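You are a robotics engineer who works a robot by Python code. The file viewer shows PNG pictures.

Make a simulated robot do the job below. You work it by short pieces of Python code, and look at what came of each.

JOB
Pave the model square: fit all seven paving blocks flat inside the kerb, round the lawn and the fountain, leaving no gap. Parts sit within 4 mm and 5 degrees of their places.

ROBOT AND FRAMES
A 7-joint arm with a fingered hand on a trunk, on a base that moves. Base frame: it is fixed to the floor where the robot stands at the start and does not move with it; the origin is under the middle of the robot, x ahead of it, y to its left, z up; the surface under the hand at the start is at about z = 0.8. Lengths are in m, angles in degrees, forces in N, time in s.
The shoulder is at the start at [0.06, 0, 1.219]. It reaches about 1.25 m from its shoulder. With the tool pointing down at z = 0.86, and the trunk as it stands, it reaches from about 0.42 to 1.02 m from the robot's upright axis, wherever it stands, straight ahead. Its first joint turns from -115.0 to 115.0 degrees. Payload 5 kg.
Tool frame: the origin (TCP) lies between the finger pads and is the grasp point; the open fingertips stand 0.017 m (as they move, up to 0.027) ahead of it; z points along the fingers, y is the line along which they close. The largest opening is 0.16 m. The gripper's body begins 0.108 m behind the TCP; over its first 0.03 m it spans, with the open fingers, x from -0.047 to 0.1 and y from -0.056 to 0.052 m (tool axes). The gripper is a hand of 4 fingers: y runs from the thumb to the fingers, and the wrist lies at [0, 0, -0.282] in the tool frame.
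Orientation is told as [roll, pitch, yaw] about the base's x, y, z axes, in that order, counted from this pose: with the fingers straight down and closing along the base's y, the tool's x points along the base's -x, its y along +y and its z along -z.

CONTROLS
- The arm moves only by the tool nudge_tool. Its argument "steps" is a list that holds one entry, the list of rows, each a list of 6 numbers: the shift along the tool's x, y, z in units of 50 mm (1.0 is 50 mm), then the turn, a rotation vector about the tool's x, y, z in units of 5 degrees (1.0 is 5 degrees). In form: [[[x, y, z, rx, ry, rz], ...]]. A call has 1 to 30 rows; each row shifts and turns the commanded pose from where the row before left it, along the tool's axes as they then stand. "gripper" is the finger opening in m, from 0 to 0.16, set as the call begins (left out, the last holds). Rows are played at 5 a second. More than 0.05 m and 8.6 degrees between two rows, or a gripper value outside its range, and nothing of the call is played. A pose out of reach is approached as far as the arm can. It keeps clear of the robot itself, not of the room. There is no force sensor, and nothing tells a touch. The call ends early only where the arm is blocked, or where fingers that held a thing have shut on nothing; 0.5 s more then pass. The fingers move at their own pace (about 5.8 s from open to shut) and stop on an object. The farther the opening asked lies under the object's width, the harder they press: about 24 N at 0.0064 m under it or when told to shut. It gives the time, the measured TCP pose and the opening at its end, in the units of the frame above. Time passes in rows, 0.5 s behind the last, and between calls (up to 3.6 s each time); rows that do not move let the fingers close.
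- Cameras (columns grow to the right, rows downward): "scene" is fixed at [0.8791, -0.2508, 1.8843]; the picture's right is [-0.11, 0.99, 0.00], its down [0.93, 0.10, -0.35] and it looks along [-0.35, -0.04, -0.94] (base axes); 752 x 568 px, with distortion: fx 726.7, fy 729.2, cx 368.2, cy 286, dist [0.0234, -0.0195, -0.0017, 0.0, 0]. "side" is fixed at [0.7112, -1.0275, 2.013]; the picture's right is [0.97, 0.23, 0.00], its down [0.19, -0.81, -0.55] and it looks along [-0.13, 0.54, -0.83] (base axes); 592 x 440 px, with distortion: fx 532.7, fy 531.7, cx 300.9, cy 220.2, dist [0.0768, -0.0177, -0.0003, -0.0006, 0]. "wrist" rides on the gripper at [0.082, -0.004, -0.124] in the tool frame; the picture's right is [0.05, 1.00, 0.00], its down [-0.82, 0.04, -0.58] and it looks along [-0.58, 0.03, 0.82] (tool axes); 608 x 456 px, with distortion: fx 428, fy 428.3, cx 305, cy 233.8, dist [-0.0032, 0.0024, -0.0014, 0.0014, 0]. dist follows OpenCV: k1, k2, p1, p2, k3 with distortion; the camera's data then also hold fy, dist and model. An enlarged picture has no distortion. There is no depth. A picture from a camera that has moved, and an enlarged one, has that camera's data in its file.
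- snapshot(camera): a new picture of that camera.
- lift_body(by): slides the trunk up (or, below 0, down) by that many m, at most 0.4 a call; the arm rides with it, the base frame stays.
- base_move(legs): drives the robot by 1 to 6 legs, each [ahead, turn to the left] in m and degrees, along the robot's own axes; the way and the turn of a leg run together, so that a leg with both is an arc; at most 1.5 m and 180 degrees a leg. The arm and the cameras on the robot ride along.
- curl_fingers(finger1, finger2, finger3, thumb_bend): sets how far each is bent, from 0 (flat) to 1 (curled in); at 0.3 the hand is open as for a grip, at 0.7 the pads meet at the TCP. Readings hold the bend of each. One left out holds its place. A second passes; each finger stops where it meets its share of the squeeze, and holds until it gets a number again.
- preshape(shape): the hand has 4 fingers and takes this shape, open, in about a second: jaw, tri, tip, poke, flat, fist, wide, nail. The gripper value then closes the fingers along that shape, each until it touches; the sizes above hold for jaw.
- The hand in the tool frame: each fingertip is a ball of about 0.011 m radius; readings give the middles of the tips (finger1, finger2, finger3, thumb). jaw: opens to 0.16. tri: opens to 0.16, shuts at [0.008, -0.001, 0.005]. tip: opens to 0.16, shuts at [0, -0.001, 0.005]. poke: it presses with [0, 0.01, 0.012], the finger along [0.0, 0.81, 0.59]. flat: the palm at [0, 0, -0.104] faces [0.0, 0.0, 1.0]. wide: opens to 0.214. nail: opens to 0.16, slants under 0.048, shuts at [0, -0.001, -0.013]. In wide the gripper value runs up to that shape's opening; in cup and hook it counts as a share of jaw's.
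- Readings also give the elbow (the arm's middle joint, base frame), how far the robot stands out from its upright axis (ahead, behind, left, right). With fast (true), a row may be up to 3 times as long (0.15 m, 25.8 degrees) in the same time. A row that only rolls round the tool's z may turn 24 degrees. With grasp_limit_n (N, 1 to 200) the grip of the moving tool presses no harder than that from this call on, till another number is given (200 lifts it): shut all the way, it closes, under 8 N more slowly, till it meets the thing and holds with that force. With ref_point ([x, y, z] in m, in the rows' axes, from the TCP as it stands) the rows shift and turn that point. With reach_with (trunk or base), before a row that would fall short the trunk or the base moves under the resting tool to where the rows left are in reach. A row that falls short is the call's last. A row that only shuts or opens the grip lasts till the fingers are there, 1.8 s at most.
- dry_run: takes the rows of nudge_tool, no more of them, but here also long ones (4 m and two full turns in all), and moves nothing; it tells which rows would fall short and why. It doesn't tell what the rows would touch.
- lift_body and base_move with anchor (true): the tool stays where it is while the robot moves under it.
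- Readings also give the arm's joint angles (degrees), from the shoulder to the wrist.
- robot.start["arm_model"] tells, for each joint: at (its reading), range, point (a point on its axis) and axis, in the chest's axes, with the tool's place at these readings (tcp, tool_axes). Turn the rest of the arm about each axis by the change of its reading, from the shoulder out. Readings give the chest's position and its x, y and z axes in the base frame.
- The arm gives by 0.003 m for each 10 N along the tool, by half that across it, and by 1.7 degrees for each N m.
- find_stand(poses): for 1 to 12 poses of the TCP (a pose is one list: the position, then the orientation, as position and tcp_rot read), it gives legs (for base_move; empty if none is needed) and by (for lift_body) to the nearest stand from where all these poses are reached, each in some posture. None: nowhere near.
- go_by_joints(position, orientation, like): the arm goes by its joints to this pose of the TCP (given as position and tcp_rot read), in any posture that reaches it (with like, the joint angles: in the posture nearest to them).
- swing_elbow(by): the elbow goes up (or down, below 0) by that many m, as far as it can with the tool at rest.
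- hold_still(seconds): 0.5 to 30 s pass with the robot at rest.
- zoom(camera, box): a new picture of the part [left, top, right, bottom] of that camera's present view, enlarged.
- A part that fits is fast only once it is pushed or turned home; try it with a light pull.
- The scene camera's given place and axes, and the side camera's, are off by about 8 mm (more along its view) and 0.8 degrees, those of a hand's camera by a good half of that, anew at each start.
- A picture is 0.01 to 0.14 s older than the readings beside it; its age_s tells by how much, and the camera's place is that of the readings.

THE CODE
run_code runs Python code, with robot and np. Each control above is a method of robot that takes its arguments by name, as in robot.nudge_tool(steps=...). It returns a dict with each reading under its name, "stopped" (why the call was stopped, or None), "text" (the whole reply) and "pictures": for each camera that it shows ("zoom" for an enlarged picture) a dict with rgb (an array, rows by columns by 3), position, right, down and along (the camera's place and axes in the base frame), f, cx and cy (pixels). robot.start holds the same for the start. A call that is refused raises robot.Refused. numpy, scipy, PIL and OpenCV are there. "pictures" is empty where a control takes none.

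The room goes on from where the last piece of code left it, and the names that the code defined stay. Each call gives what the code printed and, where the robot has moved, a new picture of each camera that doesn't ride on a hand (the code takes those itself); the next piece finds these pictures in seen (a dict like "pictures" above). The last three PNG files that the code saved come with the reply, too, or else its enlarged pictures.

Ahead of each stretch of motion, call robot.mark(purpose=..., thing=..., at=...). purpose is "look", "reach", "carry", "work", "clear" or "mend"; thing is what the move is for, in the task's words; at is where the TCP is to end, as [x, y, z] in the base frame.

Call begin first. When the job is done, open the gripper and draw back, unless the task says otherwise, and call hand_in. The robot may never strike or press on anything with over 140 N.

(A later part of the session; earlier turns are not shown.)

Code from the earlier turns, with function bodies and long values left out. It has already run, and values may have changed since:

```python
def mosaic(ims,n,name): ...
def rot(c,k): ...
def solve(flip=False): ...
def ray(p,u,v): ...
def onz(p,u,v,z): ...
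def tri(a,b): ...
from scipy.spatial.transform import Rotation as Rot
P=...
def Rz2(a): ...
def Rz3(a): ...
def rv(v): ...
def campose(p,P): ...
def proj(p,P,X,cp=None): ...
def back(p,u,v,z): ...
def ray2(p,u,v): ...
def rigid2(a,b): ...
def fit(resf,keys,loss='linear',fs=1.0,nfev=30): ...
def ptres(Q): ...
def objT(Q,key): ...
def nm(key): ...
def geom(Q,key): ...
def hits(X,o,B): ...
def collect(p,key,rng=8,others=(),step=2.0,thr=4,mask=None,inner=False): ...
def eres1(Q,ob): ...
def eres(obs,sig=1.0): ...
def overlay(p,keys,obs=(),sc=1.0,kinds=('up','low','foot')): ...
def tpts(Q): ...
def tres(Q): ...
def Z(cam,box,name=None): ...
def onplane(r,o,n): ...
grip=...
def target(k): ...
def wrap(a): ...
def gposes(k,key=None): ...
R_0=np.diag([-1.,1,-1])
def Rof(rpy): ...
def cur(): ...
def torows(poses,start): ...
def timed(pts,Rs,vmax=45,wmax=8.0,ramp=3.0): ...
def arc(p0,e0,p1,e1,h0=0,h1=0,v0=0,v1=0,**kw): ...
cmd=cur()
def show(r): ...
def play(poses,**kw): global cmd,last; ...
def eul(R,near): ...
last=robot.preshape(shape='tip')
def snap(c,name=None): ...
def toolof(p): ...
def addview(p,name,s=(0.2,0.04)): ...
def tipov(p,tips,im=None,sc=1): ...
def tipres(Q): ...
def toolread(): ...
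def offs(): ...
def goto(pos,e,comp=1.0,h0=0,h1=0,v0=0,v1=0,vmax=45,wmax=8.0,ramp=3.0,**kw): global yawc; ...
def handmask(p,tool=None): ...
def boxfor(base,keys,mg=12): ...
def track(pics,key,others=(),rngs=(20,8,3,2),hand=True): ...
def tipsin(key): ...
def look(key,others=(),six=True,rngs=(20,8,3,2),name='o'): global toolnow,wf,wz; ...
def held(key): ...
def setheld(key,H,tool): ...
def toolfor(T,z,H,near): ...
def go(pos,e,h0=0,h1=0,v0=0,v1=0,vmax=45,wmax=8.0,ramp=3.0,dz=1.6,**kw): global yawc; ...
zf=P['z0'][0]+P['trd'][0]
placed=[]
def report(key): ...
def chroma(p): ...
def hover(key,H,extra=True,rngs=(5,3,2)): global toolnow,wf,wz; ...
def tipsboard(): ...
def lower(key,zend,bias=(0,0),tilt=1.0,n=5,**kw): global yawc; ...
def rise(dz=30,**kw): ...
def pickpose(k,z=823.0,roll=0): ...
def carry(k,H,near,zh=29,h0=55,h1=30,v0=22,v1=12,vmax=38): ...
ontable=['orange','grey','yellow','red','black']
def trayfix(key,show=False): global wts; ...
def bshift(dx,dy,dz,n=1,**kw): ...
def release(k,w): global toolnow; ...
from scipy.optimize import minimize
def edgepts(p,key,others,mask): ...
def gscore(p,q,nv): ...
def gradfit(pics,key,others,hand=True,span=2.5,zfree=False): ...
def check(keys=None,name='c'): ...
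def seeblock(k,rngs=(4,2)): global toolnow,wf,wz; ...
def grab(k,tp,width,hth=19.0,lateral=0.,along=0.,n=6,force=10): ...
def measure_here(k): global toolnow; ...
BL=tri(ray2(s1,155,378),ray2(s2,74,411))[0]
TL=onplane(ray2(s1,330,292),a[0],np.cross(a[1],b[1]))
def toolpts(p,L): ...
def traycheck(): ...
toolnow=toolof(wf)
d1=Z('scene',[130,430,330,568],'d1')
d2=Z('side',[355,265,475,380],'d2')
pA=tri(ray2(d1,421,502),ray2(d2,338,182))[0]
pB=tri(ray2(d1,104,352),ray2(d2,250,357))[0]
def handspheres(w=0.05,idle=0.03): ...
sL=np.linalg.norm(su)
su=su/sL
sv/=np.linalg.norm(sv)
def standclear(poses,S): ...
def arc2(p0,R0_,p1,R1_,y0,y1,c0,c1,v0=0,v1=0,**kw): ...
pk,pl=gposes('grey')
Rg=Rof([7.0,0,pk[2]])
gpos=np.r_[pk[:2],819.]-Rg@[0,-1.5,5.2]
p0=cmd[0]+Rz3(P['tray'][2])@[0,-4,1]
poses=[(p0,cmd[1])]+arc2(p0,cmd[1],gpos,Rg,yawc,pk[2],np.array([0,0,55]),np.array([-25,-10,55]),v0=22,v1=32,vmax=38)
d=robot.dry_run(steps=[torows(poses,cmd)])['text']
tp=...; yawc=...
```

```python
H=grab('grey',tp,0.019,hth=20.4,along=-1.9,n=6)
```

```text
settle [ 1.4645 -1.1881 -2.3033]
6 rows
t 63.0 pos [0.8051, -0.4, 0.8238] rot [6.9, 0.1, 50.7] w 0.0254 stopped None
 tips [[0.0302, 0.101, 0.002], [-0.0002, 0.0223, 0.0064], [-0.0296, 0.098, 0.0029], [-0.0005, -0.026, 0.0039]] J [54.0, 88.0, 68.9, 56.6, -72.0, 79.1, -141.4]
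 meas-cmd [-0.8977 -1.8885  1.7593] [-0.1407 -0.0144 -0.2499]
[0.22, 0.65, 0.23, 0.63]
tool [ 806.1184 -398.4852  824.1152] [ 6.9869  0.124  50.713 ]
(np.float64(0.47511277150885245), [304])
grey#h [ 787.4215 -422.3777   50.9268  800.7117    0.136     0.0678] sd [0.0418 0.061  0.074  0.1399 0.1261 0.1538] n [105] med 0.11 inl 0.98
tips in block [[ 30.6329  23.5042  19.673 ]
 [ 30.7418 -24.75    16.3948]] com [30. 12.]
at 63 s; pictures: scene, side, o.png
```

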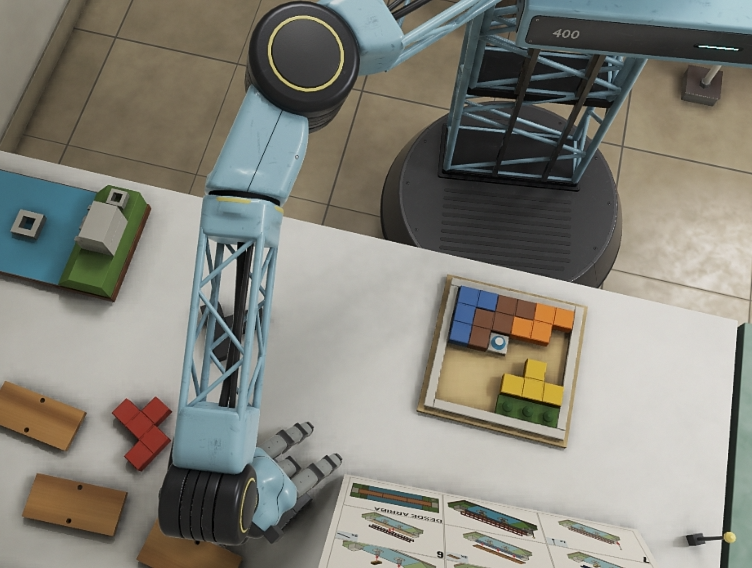

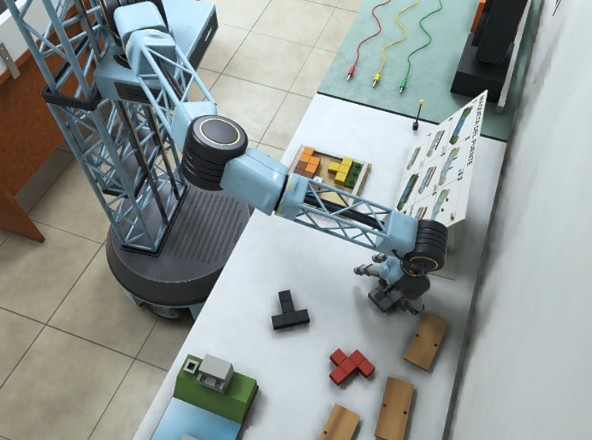

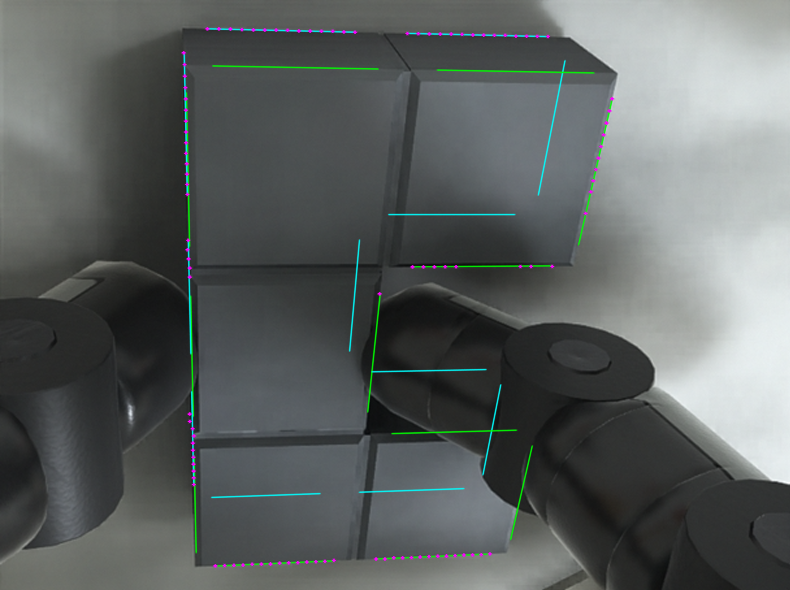

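```python
ontable.remove('grey')
pos,e=toolfor(target('grey'),zf+29,H,-7);print(pos,e)
poses=arc2(cmd[0],cmd[1],pos,Rof(e),yawc,e[2],np.array([-70,-5,60]),np.array([0,-20,35]),v0=25,v1=12,vmax=36)
cl=standclear(poses,handspheres(0.025,0.27));print(cl)
d=robot.dry_run(steps=[torows(poses,cmd)])['text']
assert d.startswith('every') and cl.min()>=15
robot.mark(purpose='carry',thing='grey paving block',at=[pos[0]/1000,pos[1]/1000,(pos[2]-21)/1000])
play(poses);yawc=e[2];print(last['bend'])
H2=hover('grey#h',H)
```

```text
[ 594.7718 -153.8505  862.4187] [ 6.8484  0.1864 -7.6904]
[ 16.  22.  42.  53.  63.  75.  80.  93. 110. 129. 140. 143. 143. 138. 136.]
15 rows
t 66.4 pos [0.5968, -0.1551, 0.8628] rot [6.6, 0.0, -7.7] w 0.0254 stopped None
 tips [[0.0296, 0.098, 0.0034], [0.0002, 0.0204, 0.0061], [-0.03, 0.098, 0.0044], [-0.0005, -0.026, 0.0039]] J [68.3, 69.7, 64.9, 118.1, -77.0, 54.2, -42.0]
 meas-cmd [ 2.0282 -1.2495  0.3813] [-0.2711 -0.1515 -0.0092]
[0.24, 0.65, 0.24, 0.63]
tool read [ 597.0823 -155.3265  862.6987] [ 6.6592  0.0611 -7.6841] cmd [ 594.7718 -153.8505  862.4187] [ 6.8484  0.1864 -7.6904]
grey#h [ 566.8985 -152.1411   -7.6299  839.2869   -0.4456   -0.0427] sd [0.0588 0.0472 0.0868 0.1377 0.2239 0.1098] n [114] med 0.10 inl 0.99
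in-hand change [ 0.0331 -0.084  -0.0308] [0.2462 0.0037 0.1626] tips [ 30.1904  21.6699  19.8309  30.8372 -24.6472  16.2809]
view corr [ 1.2139 -0.4317 -0.2076 -0.0768  0.0941  0.1065] 176 med 0.37 inl 0.77
tool seen [ 596.9047 -153.8369  862.8859] [ 6.8013 -0.0045 -7.7239]
  > grey#h centre off (board axes) [ 2.1976  0.1006 29.4134] rot [-0.2941 -0.1667 -0.194 ]
  tips on board (x,y,underside above floor) [[18.3, 23.7, 50.6], [47.4, -53.2, 38.7], [77.9, 23.5, 49.6], [47.9, -99.5, 33.3]]
grey#x [ 566.5984 -150.7862   -7.6122  840.6948   -0.3594   -0.1267] sd [0.0872 0.2518 0.1751 0.3925 0.2744 0.2715] n [43, 52] med 0.08 inl 1.00
  > grey#x centre off (board axes) [ 2.0551 -0.0976 30.6645] rot [-0.3396 -0.1727 -0.136 ]
at 66 s; pictures: scene, side, o.png
```

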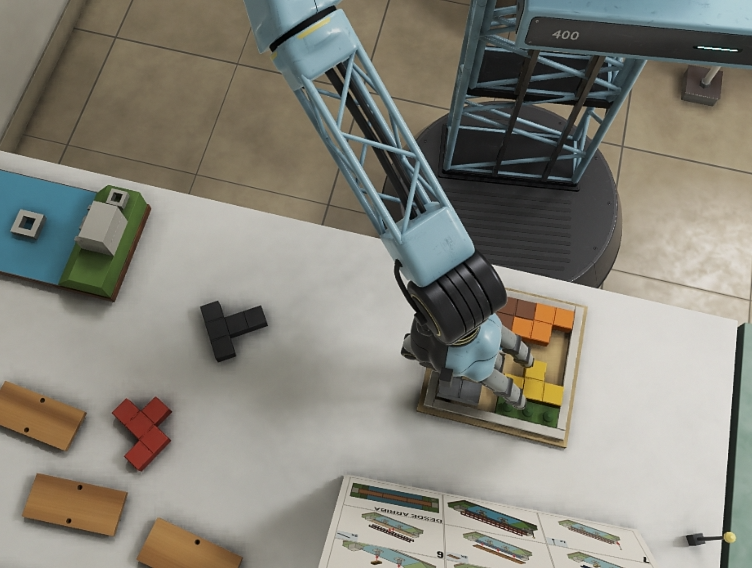

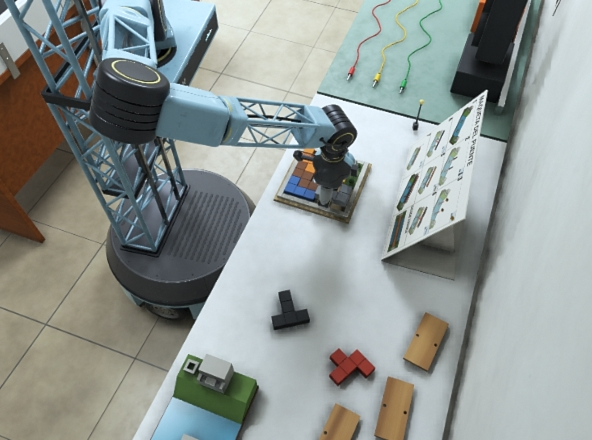

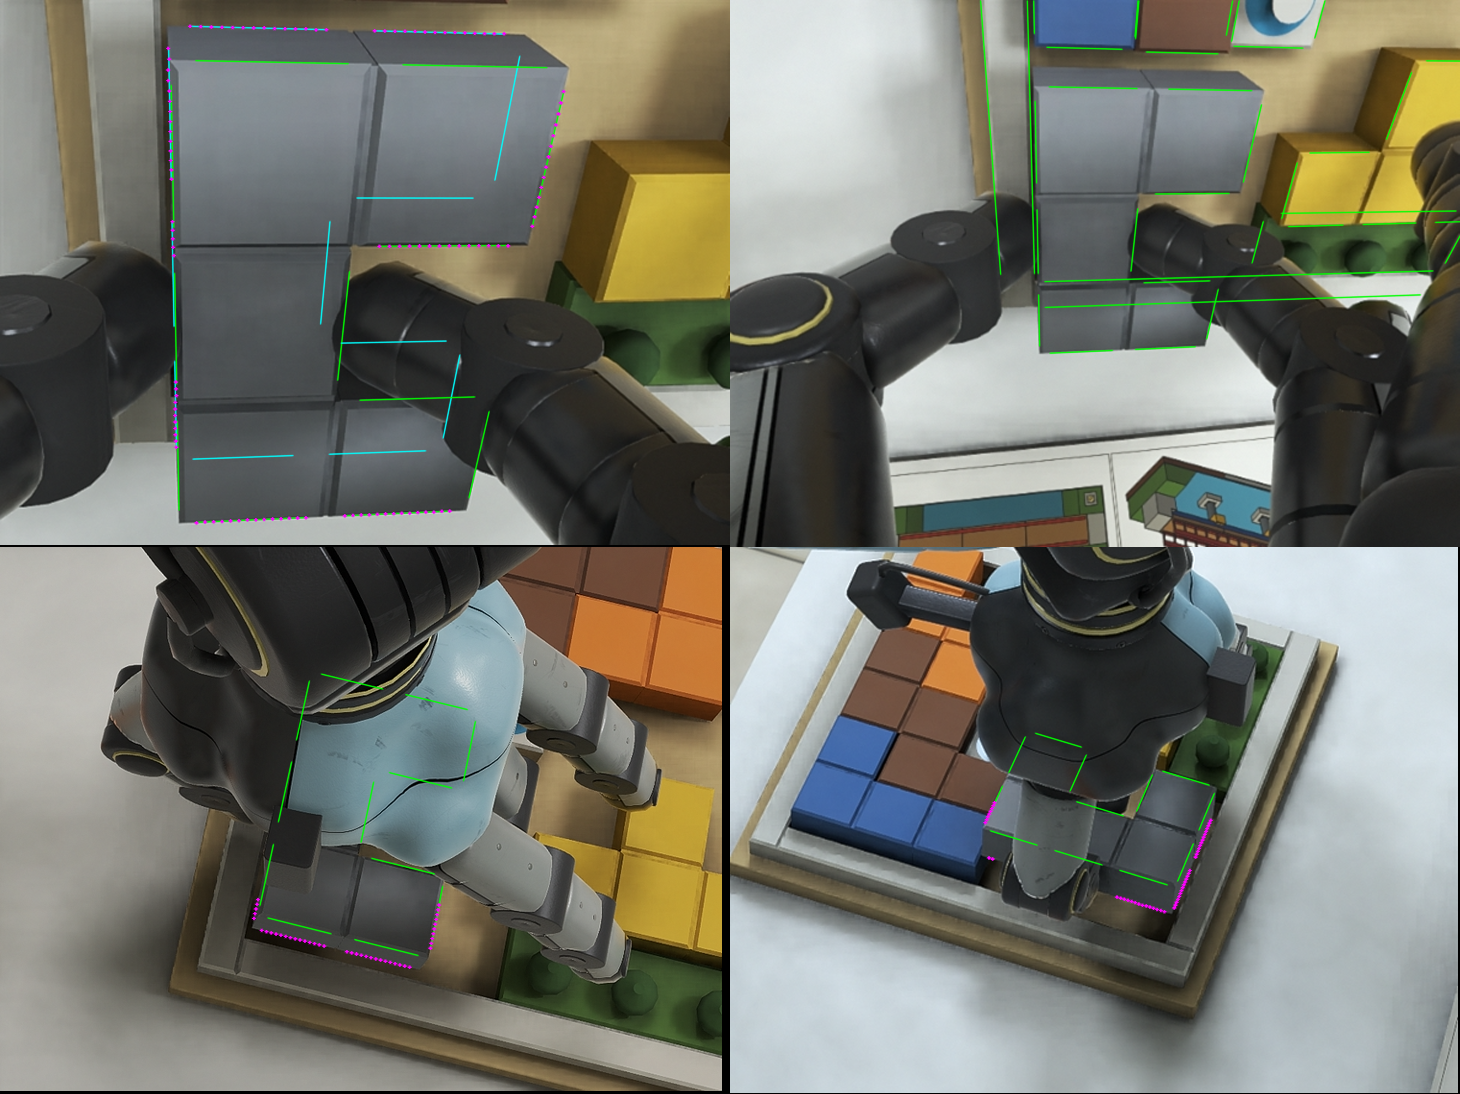

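```python
lower('grey#h',13.5,bias=(1.1,0.0),tilt=0.5,n=5)
H3=hover('grey#h',H2)
```

```text
shift [ -1.0375  -0.0249 -15.9427] turn [0.1567 0.0635 0.194 ]
5 rows
t 67.6 pos [0.5928, -0.1533, 0.8484] rot [6.6, 0.1, -7.7] w 0.0254 stopped None
 tips [[0.0296, 0.098, 0.0034], [0.0001, 0.0221, 0.0057], [-0.03, 0.098, 0.0044], [-0.0005, -0.026, 0.0039]] J [67.8, 70.4, 63.4, 118.1, -78.4, 53.0, -41.3]
 meas-cmd [-0.9343  0.5755  1.924 ] [-0.4143 -0.1163 -0.2029]
tool read [ 595.3816 -153.4804  847.033 ] [ 6.6535  0.1055 -7.6531] cmd [ 593.7343 -153.8755  846.476 ] [ 6.9953  0.27   -7.4958]
grey#h [ 565.4339 -150.2905   -7.6103  825.4905   -0.6728   -6.0766] sd [735115.8327 100097.4929   7053.4165  79757.6694 131204.0884  17526.3762] n [33] med 0.07 inl 1.00
in-hand change [-0.2477  0.2681 -1.8273] [-0.5841 -6.0123 -0.7146] tips [ 31.8075  23.4564  15.0845  31.9645 -24.5377  11.3757]
view corr [ 0.2341 -1.8978 -2.2671 -0.2738 -0.0192  0.2188] 185 med 0.53 inl 0.84
tool seen [ 593.1433 -153.203   848.1745] [ 6.7787 -0.1393 -7.8714]
  > grey#h centre off (board axes) [-1.4709  0.2637 19.8318] rot [ 0.2432 -6.3578 -0.3584]
  tips on board (x,y,underside above floor) [[14.7, 23.9, 35.7], [43.7, -51.4, 24.6], [74.3, 23.6, 34.9], [44.0, -99.4, 18.6]]
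grey#x [ 564.4946 -151.7974   -7.6432  832.8427   -0.5611   -6.3684] sd [0.2807 0.384  0.2125 1.2809 0.2969 0.295 ] n [36, 29] med 0.14 inl 1.00
  > grey#x centre off (board axes) [-0.0826 -1.3984 26.1939] rot [ 0.2816 -6.3869 -0.1668]
at 68 s; pictures: scene, side, o.png
```

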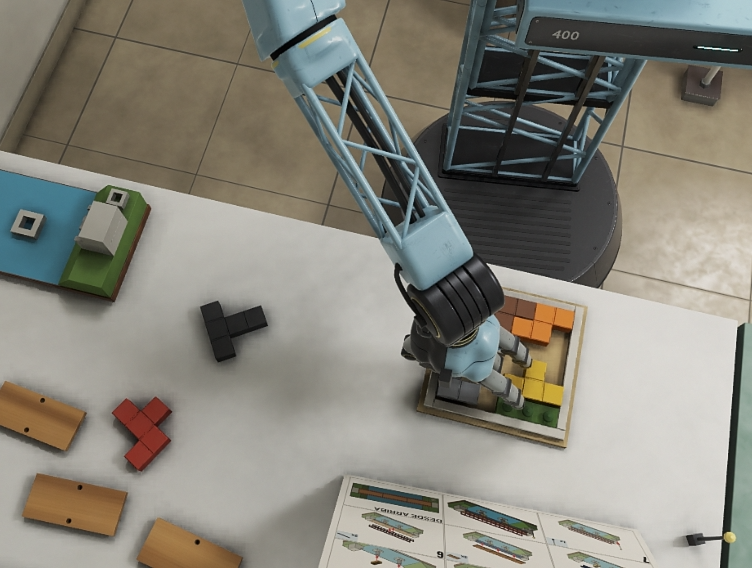

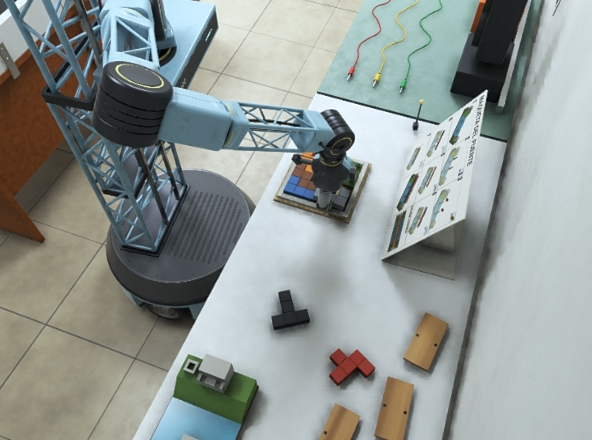

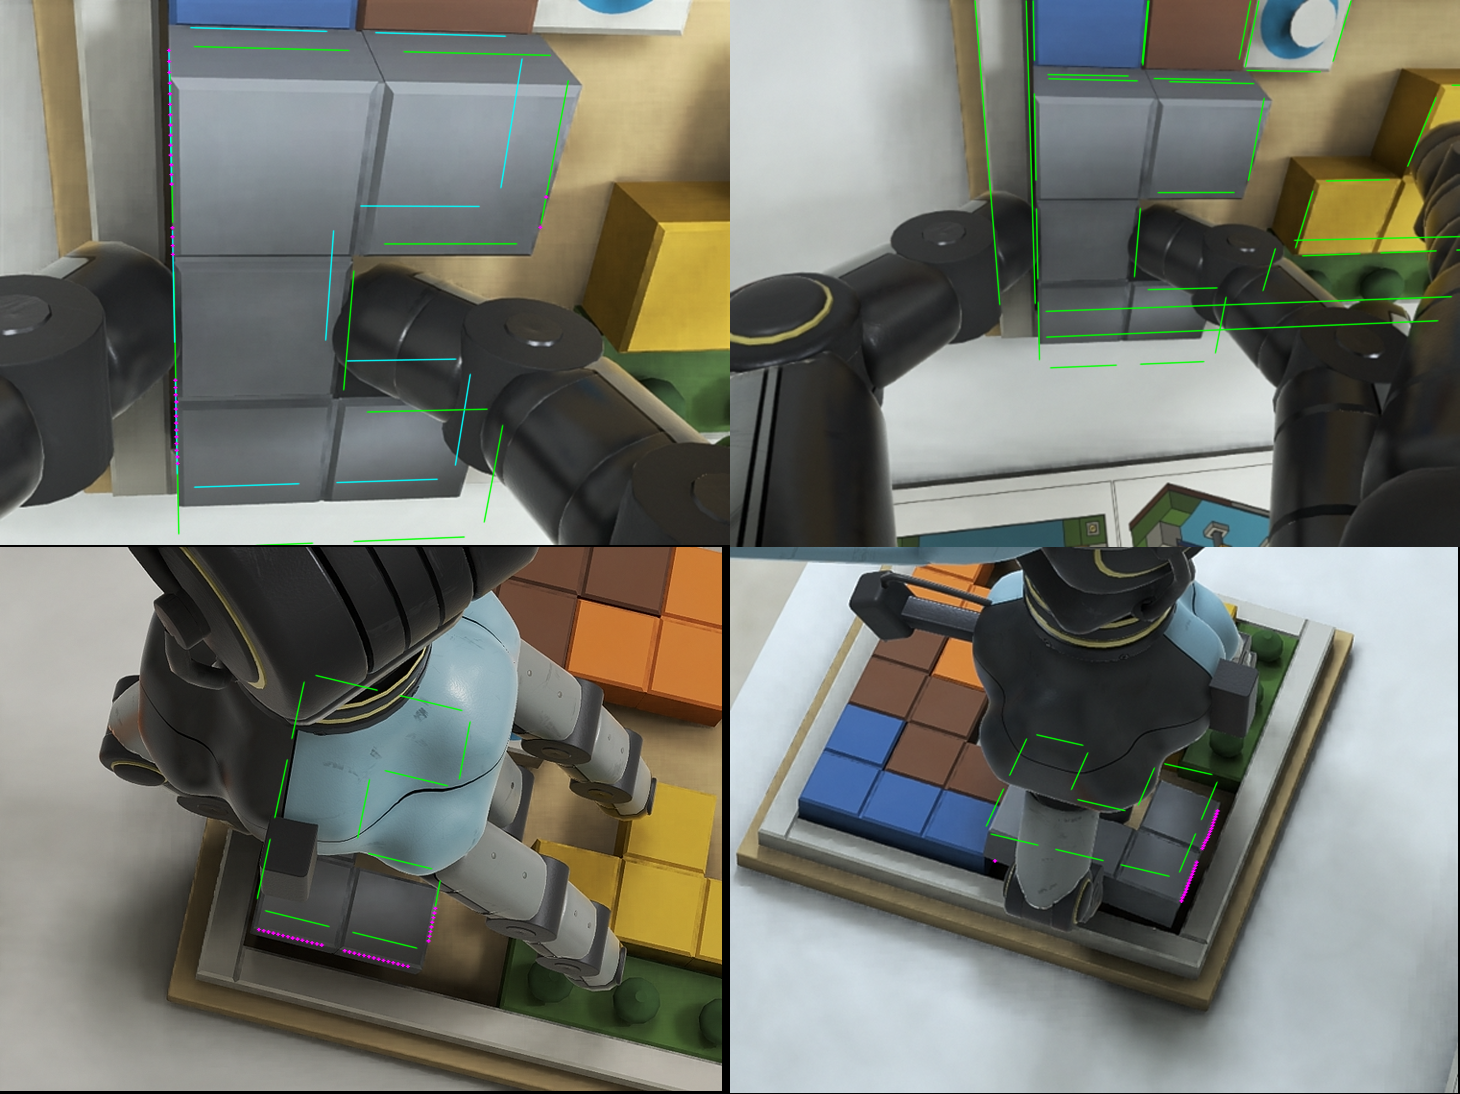

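```python
def pivot_search(key,H,angs=np.arange(-12,12.1,0.5)):
    global toolnow
    wf=snap('wrist');toolnow=toolof(wf);setheld(key,H,toolnow);wz=Z('wrist',boxfor(wf,[key],16));m=handmask(wz)
    X,nv=edgepts(wz,key,[],m);X,nv=X[X[:,2]>5],nv[X[:,2]>5]
    tips=np.array(last['fingertips'])*1000;a=tips[1]-tips[3];a/=np.linalg.norm(a);c=(tips[1]+tips[3])/2;cp=campose(wz,P)
    def HH(x):
        D=rv(a*x[0]+[x[1],0,x[2]]);return D@H[0],c+D@(H[1]-c)+x[3:]
    def f(x):
        R,t=HH(np.array(x,float));return -gscore(wz,proj(wz,P,(X@R.T+t)@toolnow[1].T+toolnow[0],cp),nv)
    x0=min(([q,r,0,0,0,z] for q in angs for r in (-1,0,0.7,1.4,2.1) for z in (-2,-1.2,-.6,0,.6)),key=f);x0=np.array(x0,float)
    s=minimize(f,x0,method='Nelder-Mead',options=dict(initial_simplex=np.r_[[x0],x0+np.eye(6)*0.3],xatol=.01,fatol=.01))
    print('pivot',s.x,'score %.2f'%(-s.fun/len(X)));return HH(s.x)
H3=hover('grey#h',pivot_search('grey#h',H2),rngs=(2.5,2))
```

```text
pivot [ 6.9106 -1.5343  0.5769  0.1713 -0.2972 -0.3395] score 0.53
tool read [ 595.3816 -153.4804  847.033 ] [ 6.6535  0.1055 -7.6531] cmd [ 593.7343 -153.8755  846.476 ] [ 6.9953  0.27   -7.4958]
grey#h [ 563.3679 -150.0212   -7.5677  827.7365    1.05      6.8348] sd [0.1201 0.044  0.0815 0.154  0.2175 0.1035] n [85] med 0.06 inl 0.98
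in-hand change [-0.3398 -0.0607  0.057 ] [ 0.8706  0.0254 -0.0859] tips [ 29.9389  23.4432  19.8868  30.9052 -24.5513  16.3083]
view corr [ 0.3392 -1.9218 -2.284  -0.2774 -0.0501  0.2132] 186 med 0.51 inl 0.84
tool seen [ 593.123  -153.1796  848.183 ] [ 6.7505 -0.1428 -7.8851]
  > grey#h centre off (board axes) [-3.6069  0.3203 15.2602] rot [ 0.2561  6.6644 -0.317 ]
  tips on board (x,y,underside above floor) [[14.7, 23.9, 35.7], [43.7, -51.4, 24.6], [74.3, 23.6, 34.9], [44.0, -99.4, 18.6]]
grey#x [ 561.6129 -149.6639   -7.5809  829.0461    1.0979    6.5415] sd [0.0861 0.2481 0.182  0.3901 0.2713 0.2674] n [44, 51] med 0.19 inl 0.99
  > grey#x centre off (board axes) [-3.2386  0.3899 15.5767] rot [ 0.2314  6.6289 -0.1046]
at 68 s; pictures: o.png
```

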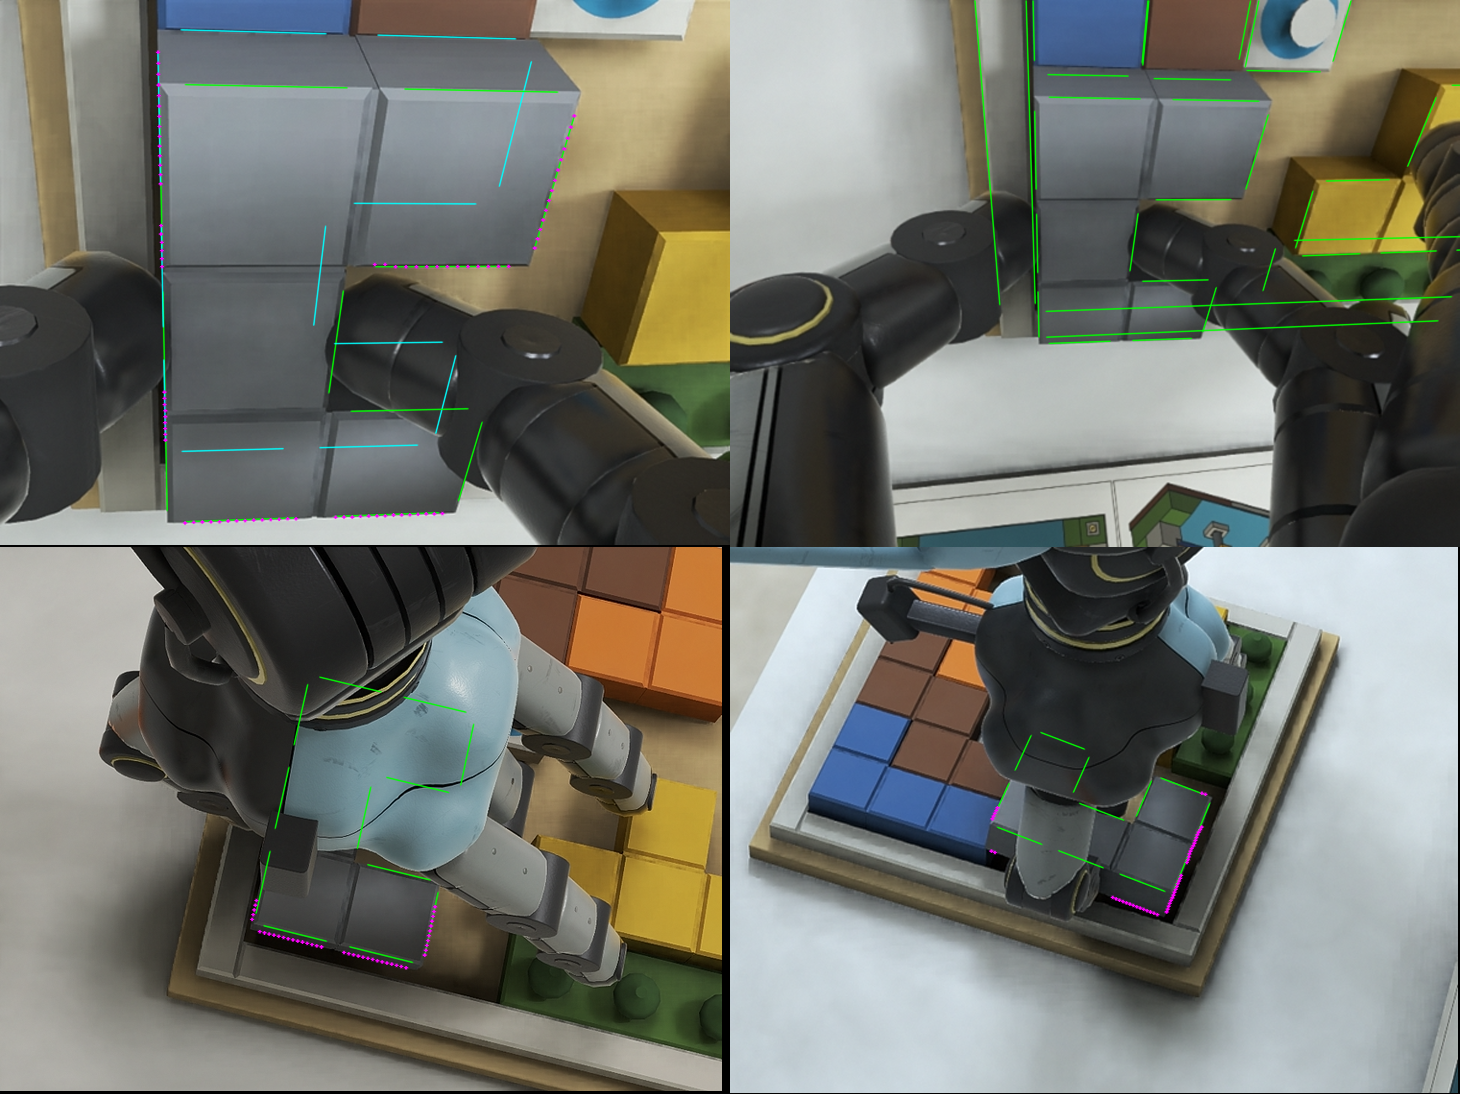

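```python
def bturn(v,d,n=4):
    Rt=Rz3(P['tray'][2]);v=Rt@np.array(v,float);d=Rt@np.array(d,float)
    tips=np.array(last['fingertips'])*1000;c=cmd[0]+cmd[1]@((tips[1]+tips[3])/2);L=[]
    for i in range(1,n+1):
        s=i/n;s=3*s*s-2*s**3;D=rv(v*s);L.append((c+D@(cmd[0]-c)+d*min(1,2*i/n),D@cmd[1]))
    return play(L)
robot.mark(purpose='mend',thing='grey paving block',at=list(cmd[0]/1000))
bturn([0,-6.6,0.15],[0.7,-0.3,0.3],n=5)
H4=hover('grey#h',pivot_search('grey#h',H3),rngs=(2.5,2))
```

```text
5 rows
t 69.0 pos [0.5936, -0.1543, 0.8492] rot [6.9, -6.5, -7.6] w 0.0249 stopped None
 tips [[0.0296, 0.098, 0.0034], [0.0001, 0.0221, 0.0057], [-0.03, 0.098, 0.0044], [-0.0005, -0.026, 0.0039]] J [70.1, 69.5, 63.0, 122.5, -86.9, 47.5, -35.9]
 meas-cmd [-0.2167 -0.1099  2.4775] [-0.1097 -0.1571 -0.2646]
pivot [ 7.1375 -0.5162  0.2938  0.1494 -0.0807 -0.2684] score 0.48
tool read [ 594.4871 -153.0623  847.7894] [ 7.0098 -6.4728 -7.5523] cmd [ 593.8167 -154.1901  846.7225] [ 6.9889 -6.33   -7.3453]
grey#h [ 562.969  -149.6127   -7.1754  828.7791    1.479     7.4703] sd [0.1487 0.0432 0.086  0.1367 0.2133 0.1089] n [76] med 0.10 inl 0.99
in-hand change [-0.202   0.1501  0.3744] [0.3807 0.1106 0.0343] tips [ 29.6953  23.3108  19.9423  30.9277 -24.6898  16.5316]
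view corr [-0.8018 -1.8095 -0.582  -0.1487  0.0175  0.1691] 184 med 0.45 inl 0.80
tool seen [ 593.0176 -153.6258  847.1696] [ 7.1461 -6.5994 -7.6968]
  > grey#h centre off (board axes) [-3.3513  0.1473 14.2742] rot [0.6574 7.4701 0.181 ]
  tips on board (x,y,underside above floor) [[13.6, 23.3, 32.0], [43.9, -51.8, 23.7], [72.9, 23.2, 37.8], [44.8, -99.8, 17.5]]
grey#x [ 561.9192 -150.1451   -7.0737  828.4985    1.535     7.3041] sd [0.078  0.2087 0.1737 0.3693 0.2427 0.2496] n [64, 53] med 0.16 inl 1.00
  > grey#x centre off (board axes) [-3.0256  0.2297 14.692 ] rot [0.5978 7.4397 0.4019]
at 69 s; pictures: scene, side, o.png
```

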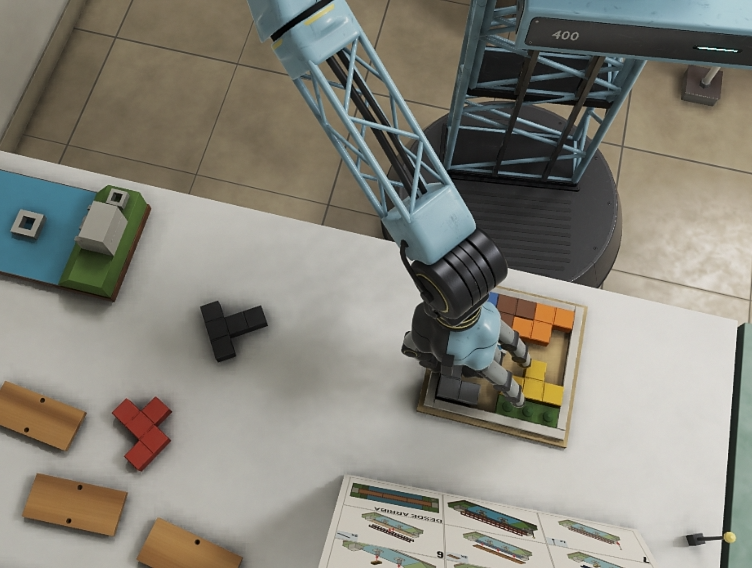

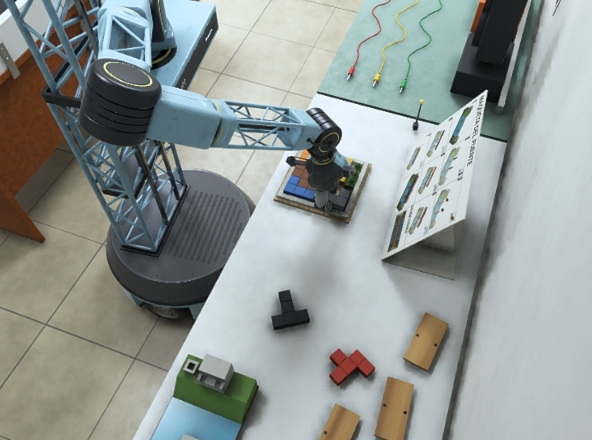

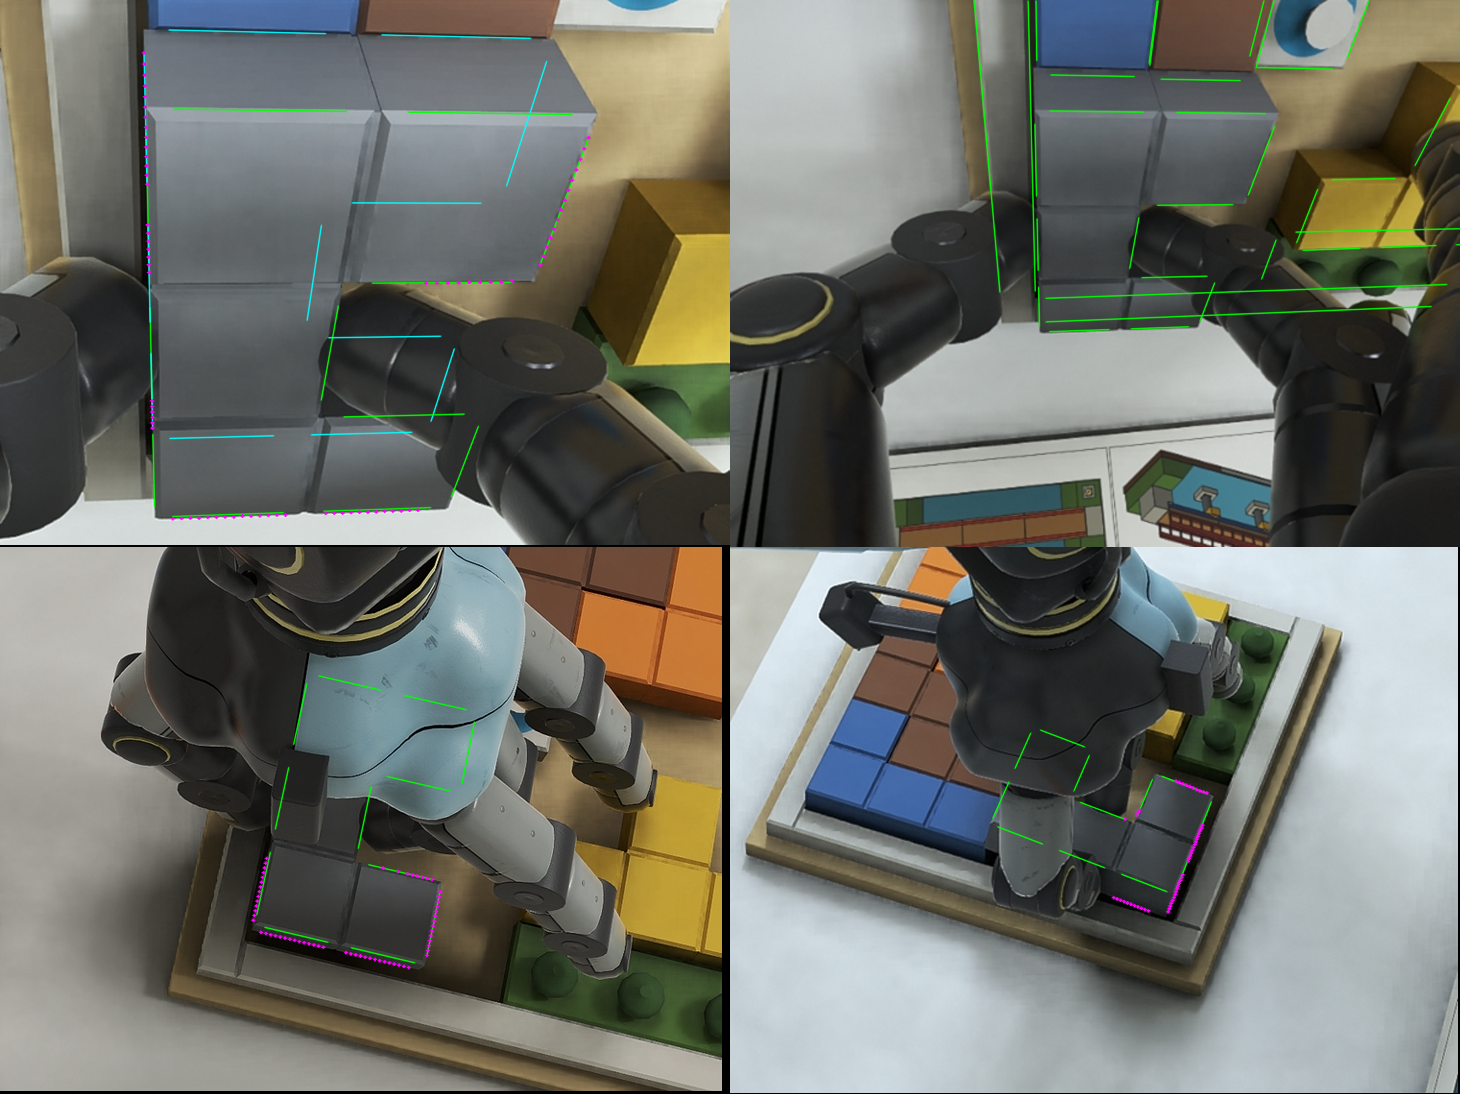

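```python
Rt=Rz3(P['tray'][2]);tips=np.array(last['fingertips'])*1000;c=cmd[0]+cmd[1]@((tips[1]+tips[3])/2);L=[]
for dx,dz,s in [(3.0,1.5,0),(4.0,1.8,0.05),(3.8,1.5,0.3),(3.2,1.0,0.65),(2.5,0.3,0.92),(2.0,-0.3,1),(1.8,-0.8,1)]:
    D=rv(Rt@np.array([-0.4,-7.4,-0.25])*s);L.append((c+D@(cmd[0]-c)+Rt@[dx,0,dz],D@cmd[1]))
play(L)
H5=hover('grey#h',pivot_search('grey#h',H4),rngs=(2.5,2))
```

```text
7 rows
t 70.5 pos [0.594, -0.1554, 0.8452] rot [6.5, -13.8, -7.4] w 0.0249 stopped None
 tips [[0.0296, 0.098, 0.0034], [0.0001, 0.0221, 0.0057], [-0.03, 0.098, 0.0044], [-0.0005, -0.026, 0.0039]] J [71.6, 68.7, 61.6, 127.0, -100.0, 42.6, -26.2]
 meas-cmd [-0.9872 -1.0954 -0.5751] [-0.0837 -0.0599  0.1055]
pivot [-4.4552 -0.664  -0.264   0.5229 -0.2138  0.0116] score 0.52
tool read [ 595.3859 -154.1234  846.3378] [  6.6647 -13.7474  -7.3621] cmd [ 594.9872 -154.3046  845.7751] [  6.5775 -13.7297  -7.5239]
grey#h [ 567.8502 -151.4723   -6.95    821.0311   -0.41     -4.2653] sd [0.1536 0.0788 0.0727 0.1985 0.207  0.1421] n [80] med 0.11 inl 0.95
in-hand change [-0.3836 -0.0781  0.0566] [ 0.717  -0.1193 -0.157 ] tips [ 30.0381  23.3476  20.043   30.9131 -24.6524  16.5158]
view corr [-0.0503 -1.062   0.1185  0.005  -0.0707  0.3516] 134 med 0.53 inl 0.73
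tool seen [ 594.7605 -154.1794  845.4226] [  6.8897 -13.6978  -7.6956]
  > grey#h centre off (board axes) [ 2.5838 -0.3313 12.3733] rot [ 0.337  -4.235   0.2377]
  tips on board (x,y,underside above floor) [[15.0, 23.0, 26.0], [46.1, -52.2, 21.9], [73.2, 22.9, 39.2], [47.4, -100.2, 16.1]]
grey#x [ 567.5545 -151.3576   -7.1327  820.9082   -0.3851   -4.2781] sd [0.0901 0.2056 0.1718 0.3583 0.2298 0.2659] n [74, 70] med 0.15 inl 0.93
  > grey#x centre off (board axes) [ 2.891  -0.2922 13.1374] rot [ 0.162  -4.2923  0.3433]
at 71 s; pictures: scene, side, o.png
```

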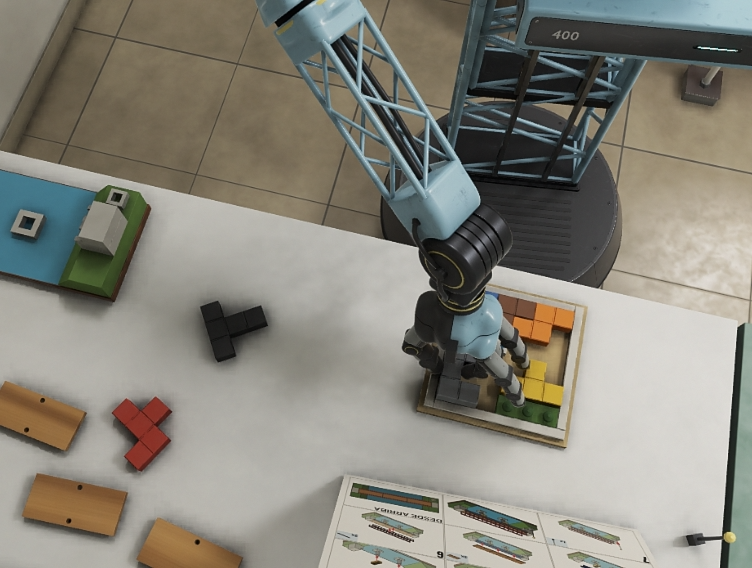

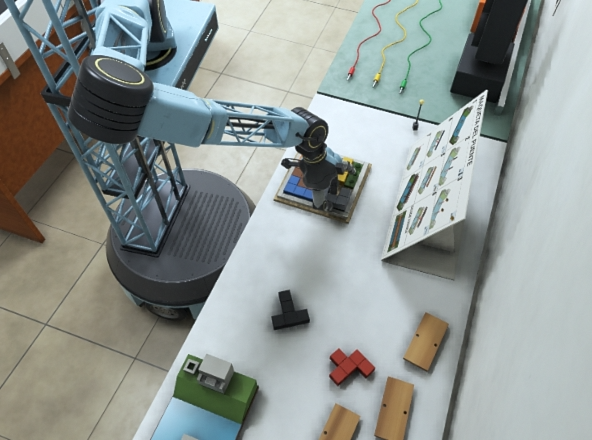

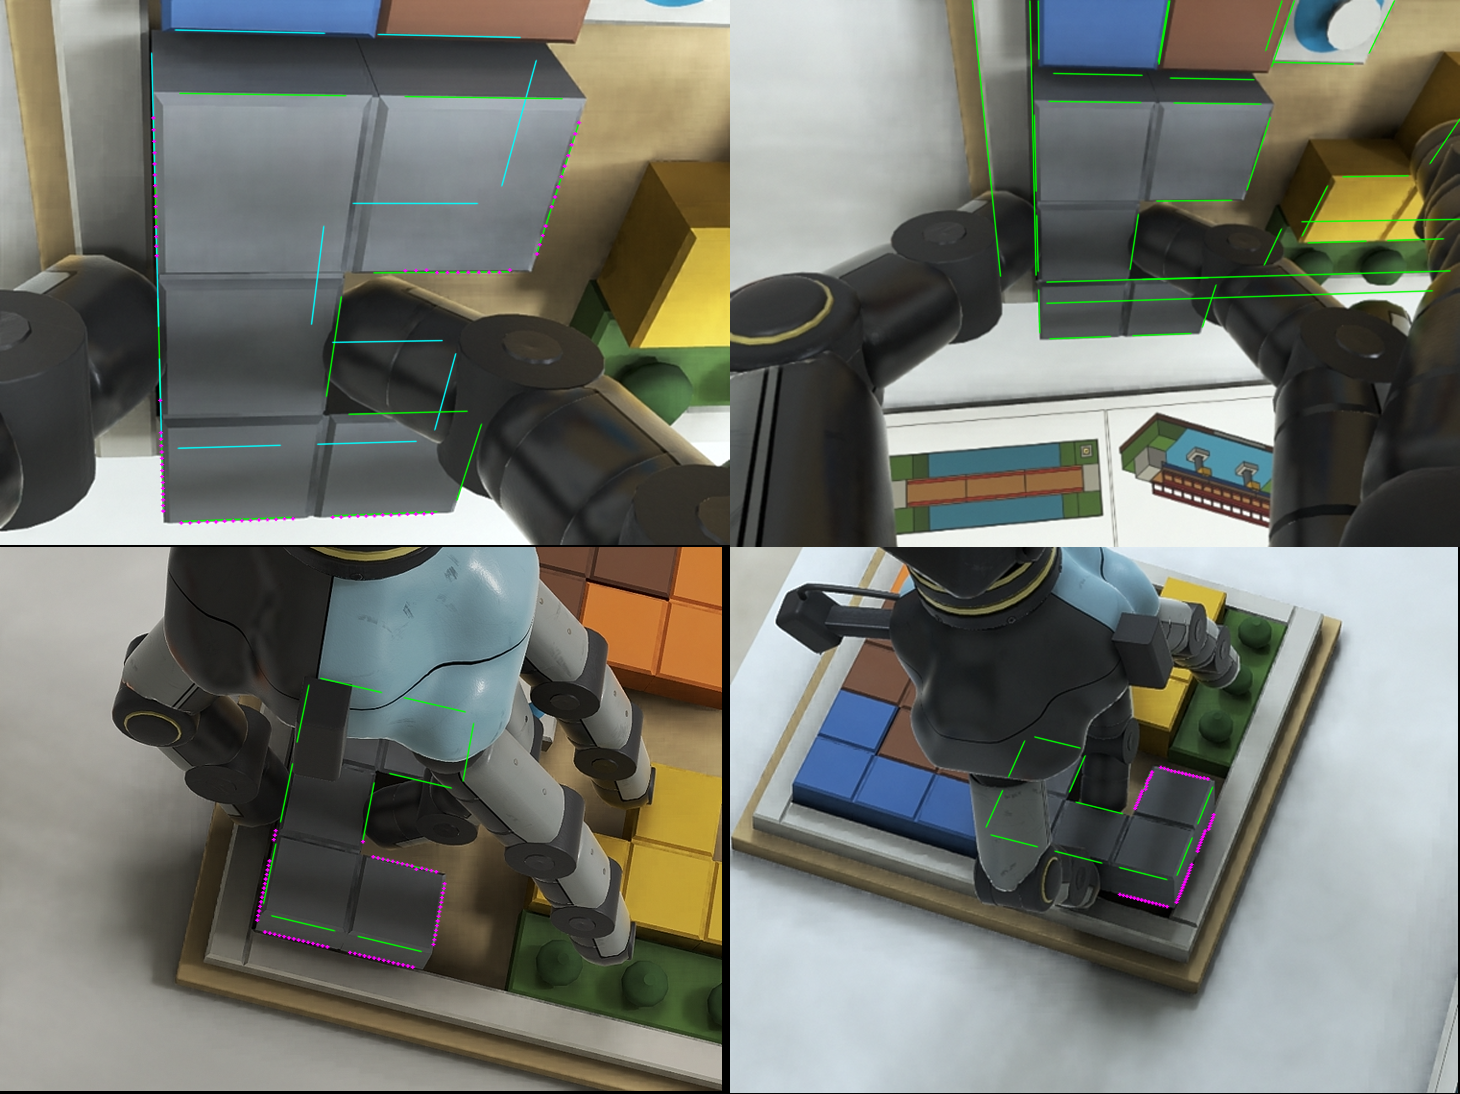

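```python
tips=np.array(last['fingertips'])*1000;c=cmd[0]+cmd[1]@((tips[1]+tips[3])/2);L=[]
for dx,dz,s in [(0,-0.2,0.15),(-0.2,-0.8,0.5),(-0.5,-1.8,0.85),(-0.7,-3.0,1),(-0.7,-3.9,1)]:
    D=rv(Rt@np.array([0,4.2,-0.2])*s);L.append((c+D@(cmd[0]-c)+Rt@[dx,0,dz],D@cmd[1]))
robot.mark(purpose='carry',thing='grey paving block',at=list(L[-1][0]/1000))
play(L)
H6=hover('grey#h',pivot_search('grey#h',H5),rngs=(2.5,2))
```

```text
5 rows
t 71.6 pos [0.5935, -0.1554, 0.8434] rot [6.0, -9.6, -7.8] w 0.0249 stopped None
 tips [[0.0296, 0.098, 0.0034], [0.0001, 0.0221, 0.0057], [-0.03, 0.098, 0.0044], [-0.0001, -0.0255, 0.0039]] J [70.2, 69.0, 61.8, 124.5, -93.2, 45.3, -30.6]
 meas-cmd [-1.1508 -1.1437  1.4371] [-0.563   0.0058 -0.1724]
pivot [-0.1524 -0.5178  0.2008  0.213  -0.0592  0.1937] score 0.51
tool read [ 595.0777 -154.4066  842.5173] [ 6.1876 -9.4789 -7.7263] cmd [ 594.6508 -154.2563  841.9629] [ 6.5665 -9.5297 -7.7218]
grey#h [ 566.0426 -151.2992   -7.5707  819.0392   -0.6904   -0.1074] sd [0.1416 0.0443 0.0895 0.1411 0.2172 0.1065] n [80] med 0.09 inl 1.00
in-hand change [-0.3954  0.0155  0.078 ] [ 0.8809 -0.0446 -0.1003] tips [ 29.765   23.0918  20.3908  30.3712 -24.3854  16.5706]
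view corr [-0.6888  0.579   0.446  -0.0061  0.1538 -0.1276] 141 med 0.43 inl 0.81
tool seen [ 595.7992 -154.7676  842.5931] [ 6.2071 -9.5023 -7.5318]
  > grey#h centre off (board axes) [ 2.2953 -0.9104  9.0321] rot [-0.6509 -0.2214  0.103 ]
  tips on board (x,y,underside above floor) [[16.2, 22.6, 24.3], [47.0, -52.7, 18.8], [75.2, 22.6, 33.1], [47.7, -100.2, 13.4]]
grey#x [ 566.748  -152.367    -7.355   820.5216   -0.6462   -0.1761] sd [0.0848 0.2192 0.1882 0.4012 0.2374 0.2927] n [56, 56] med 0.19 inl 0.93
  > grey#x centre off (board axes) [ 2.3552 -1.5108 10.477 ] rot [-0.618  -0.2581  0.1212]
at 72 s; pictures: scene, side, o.png
```

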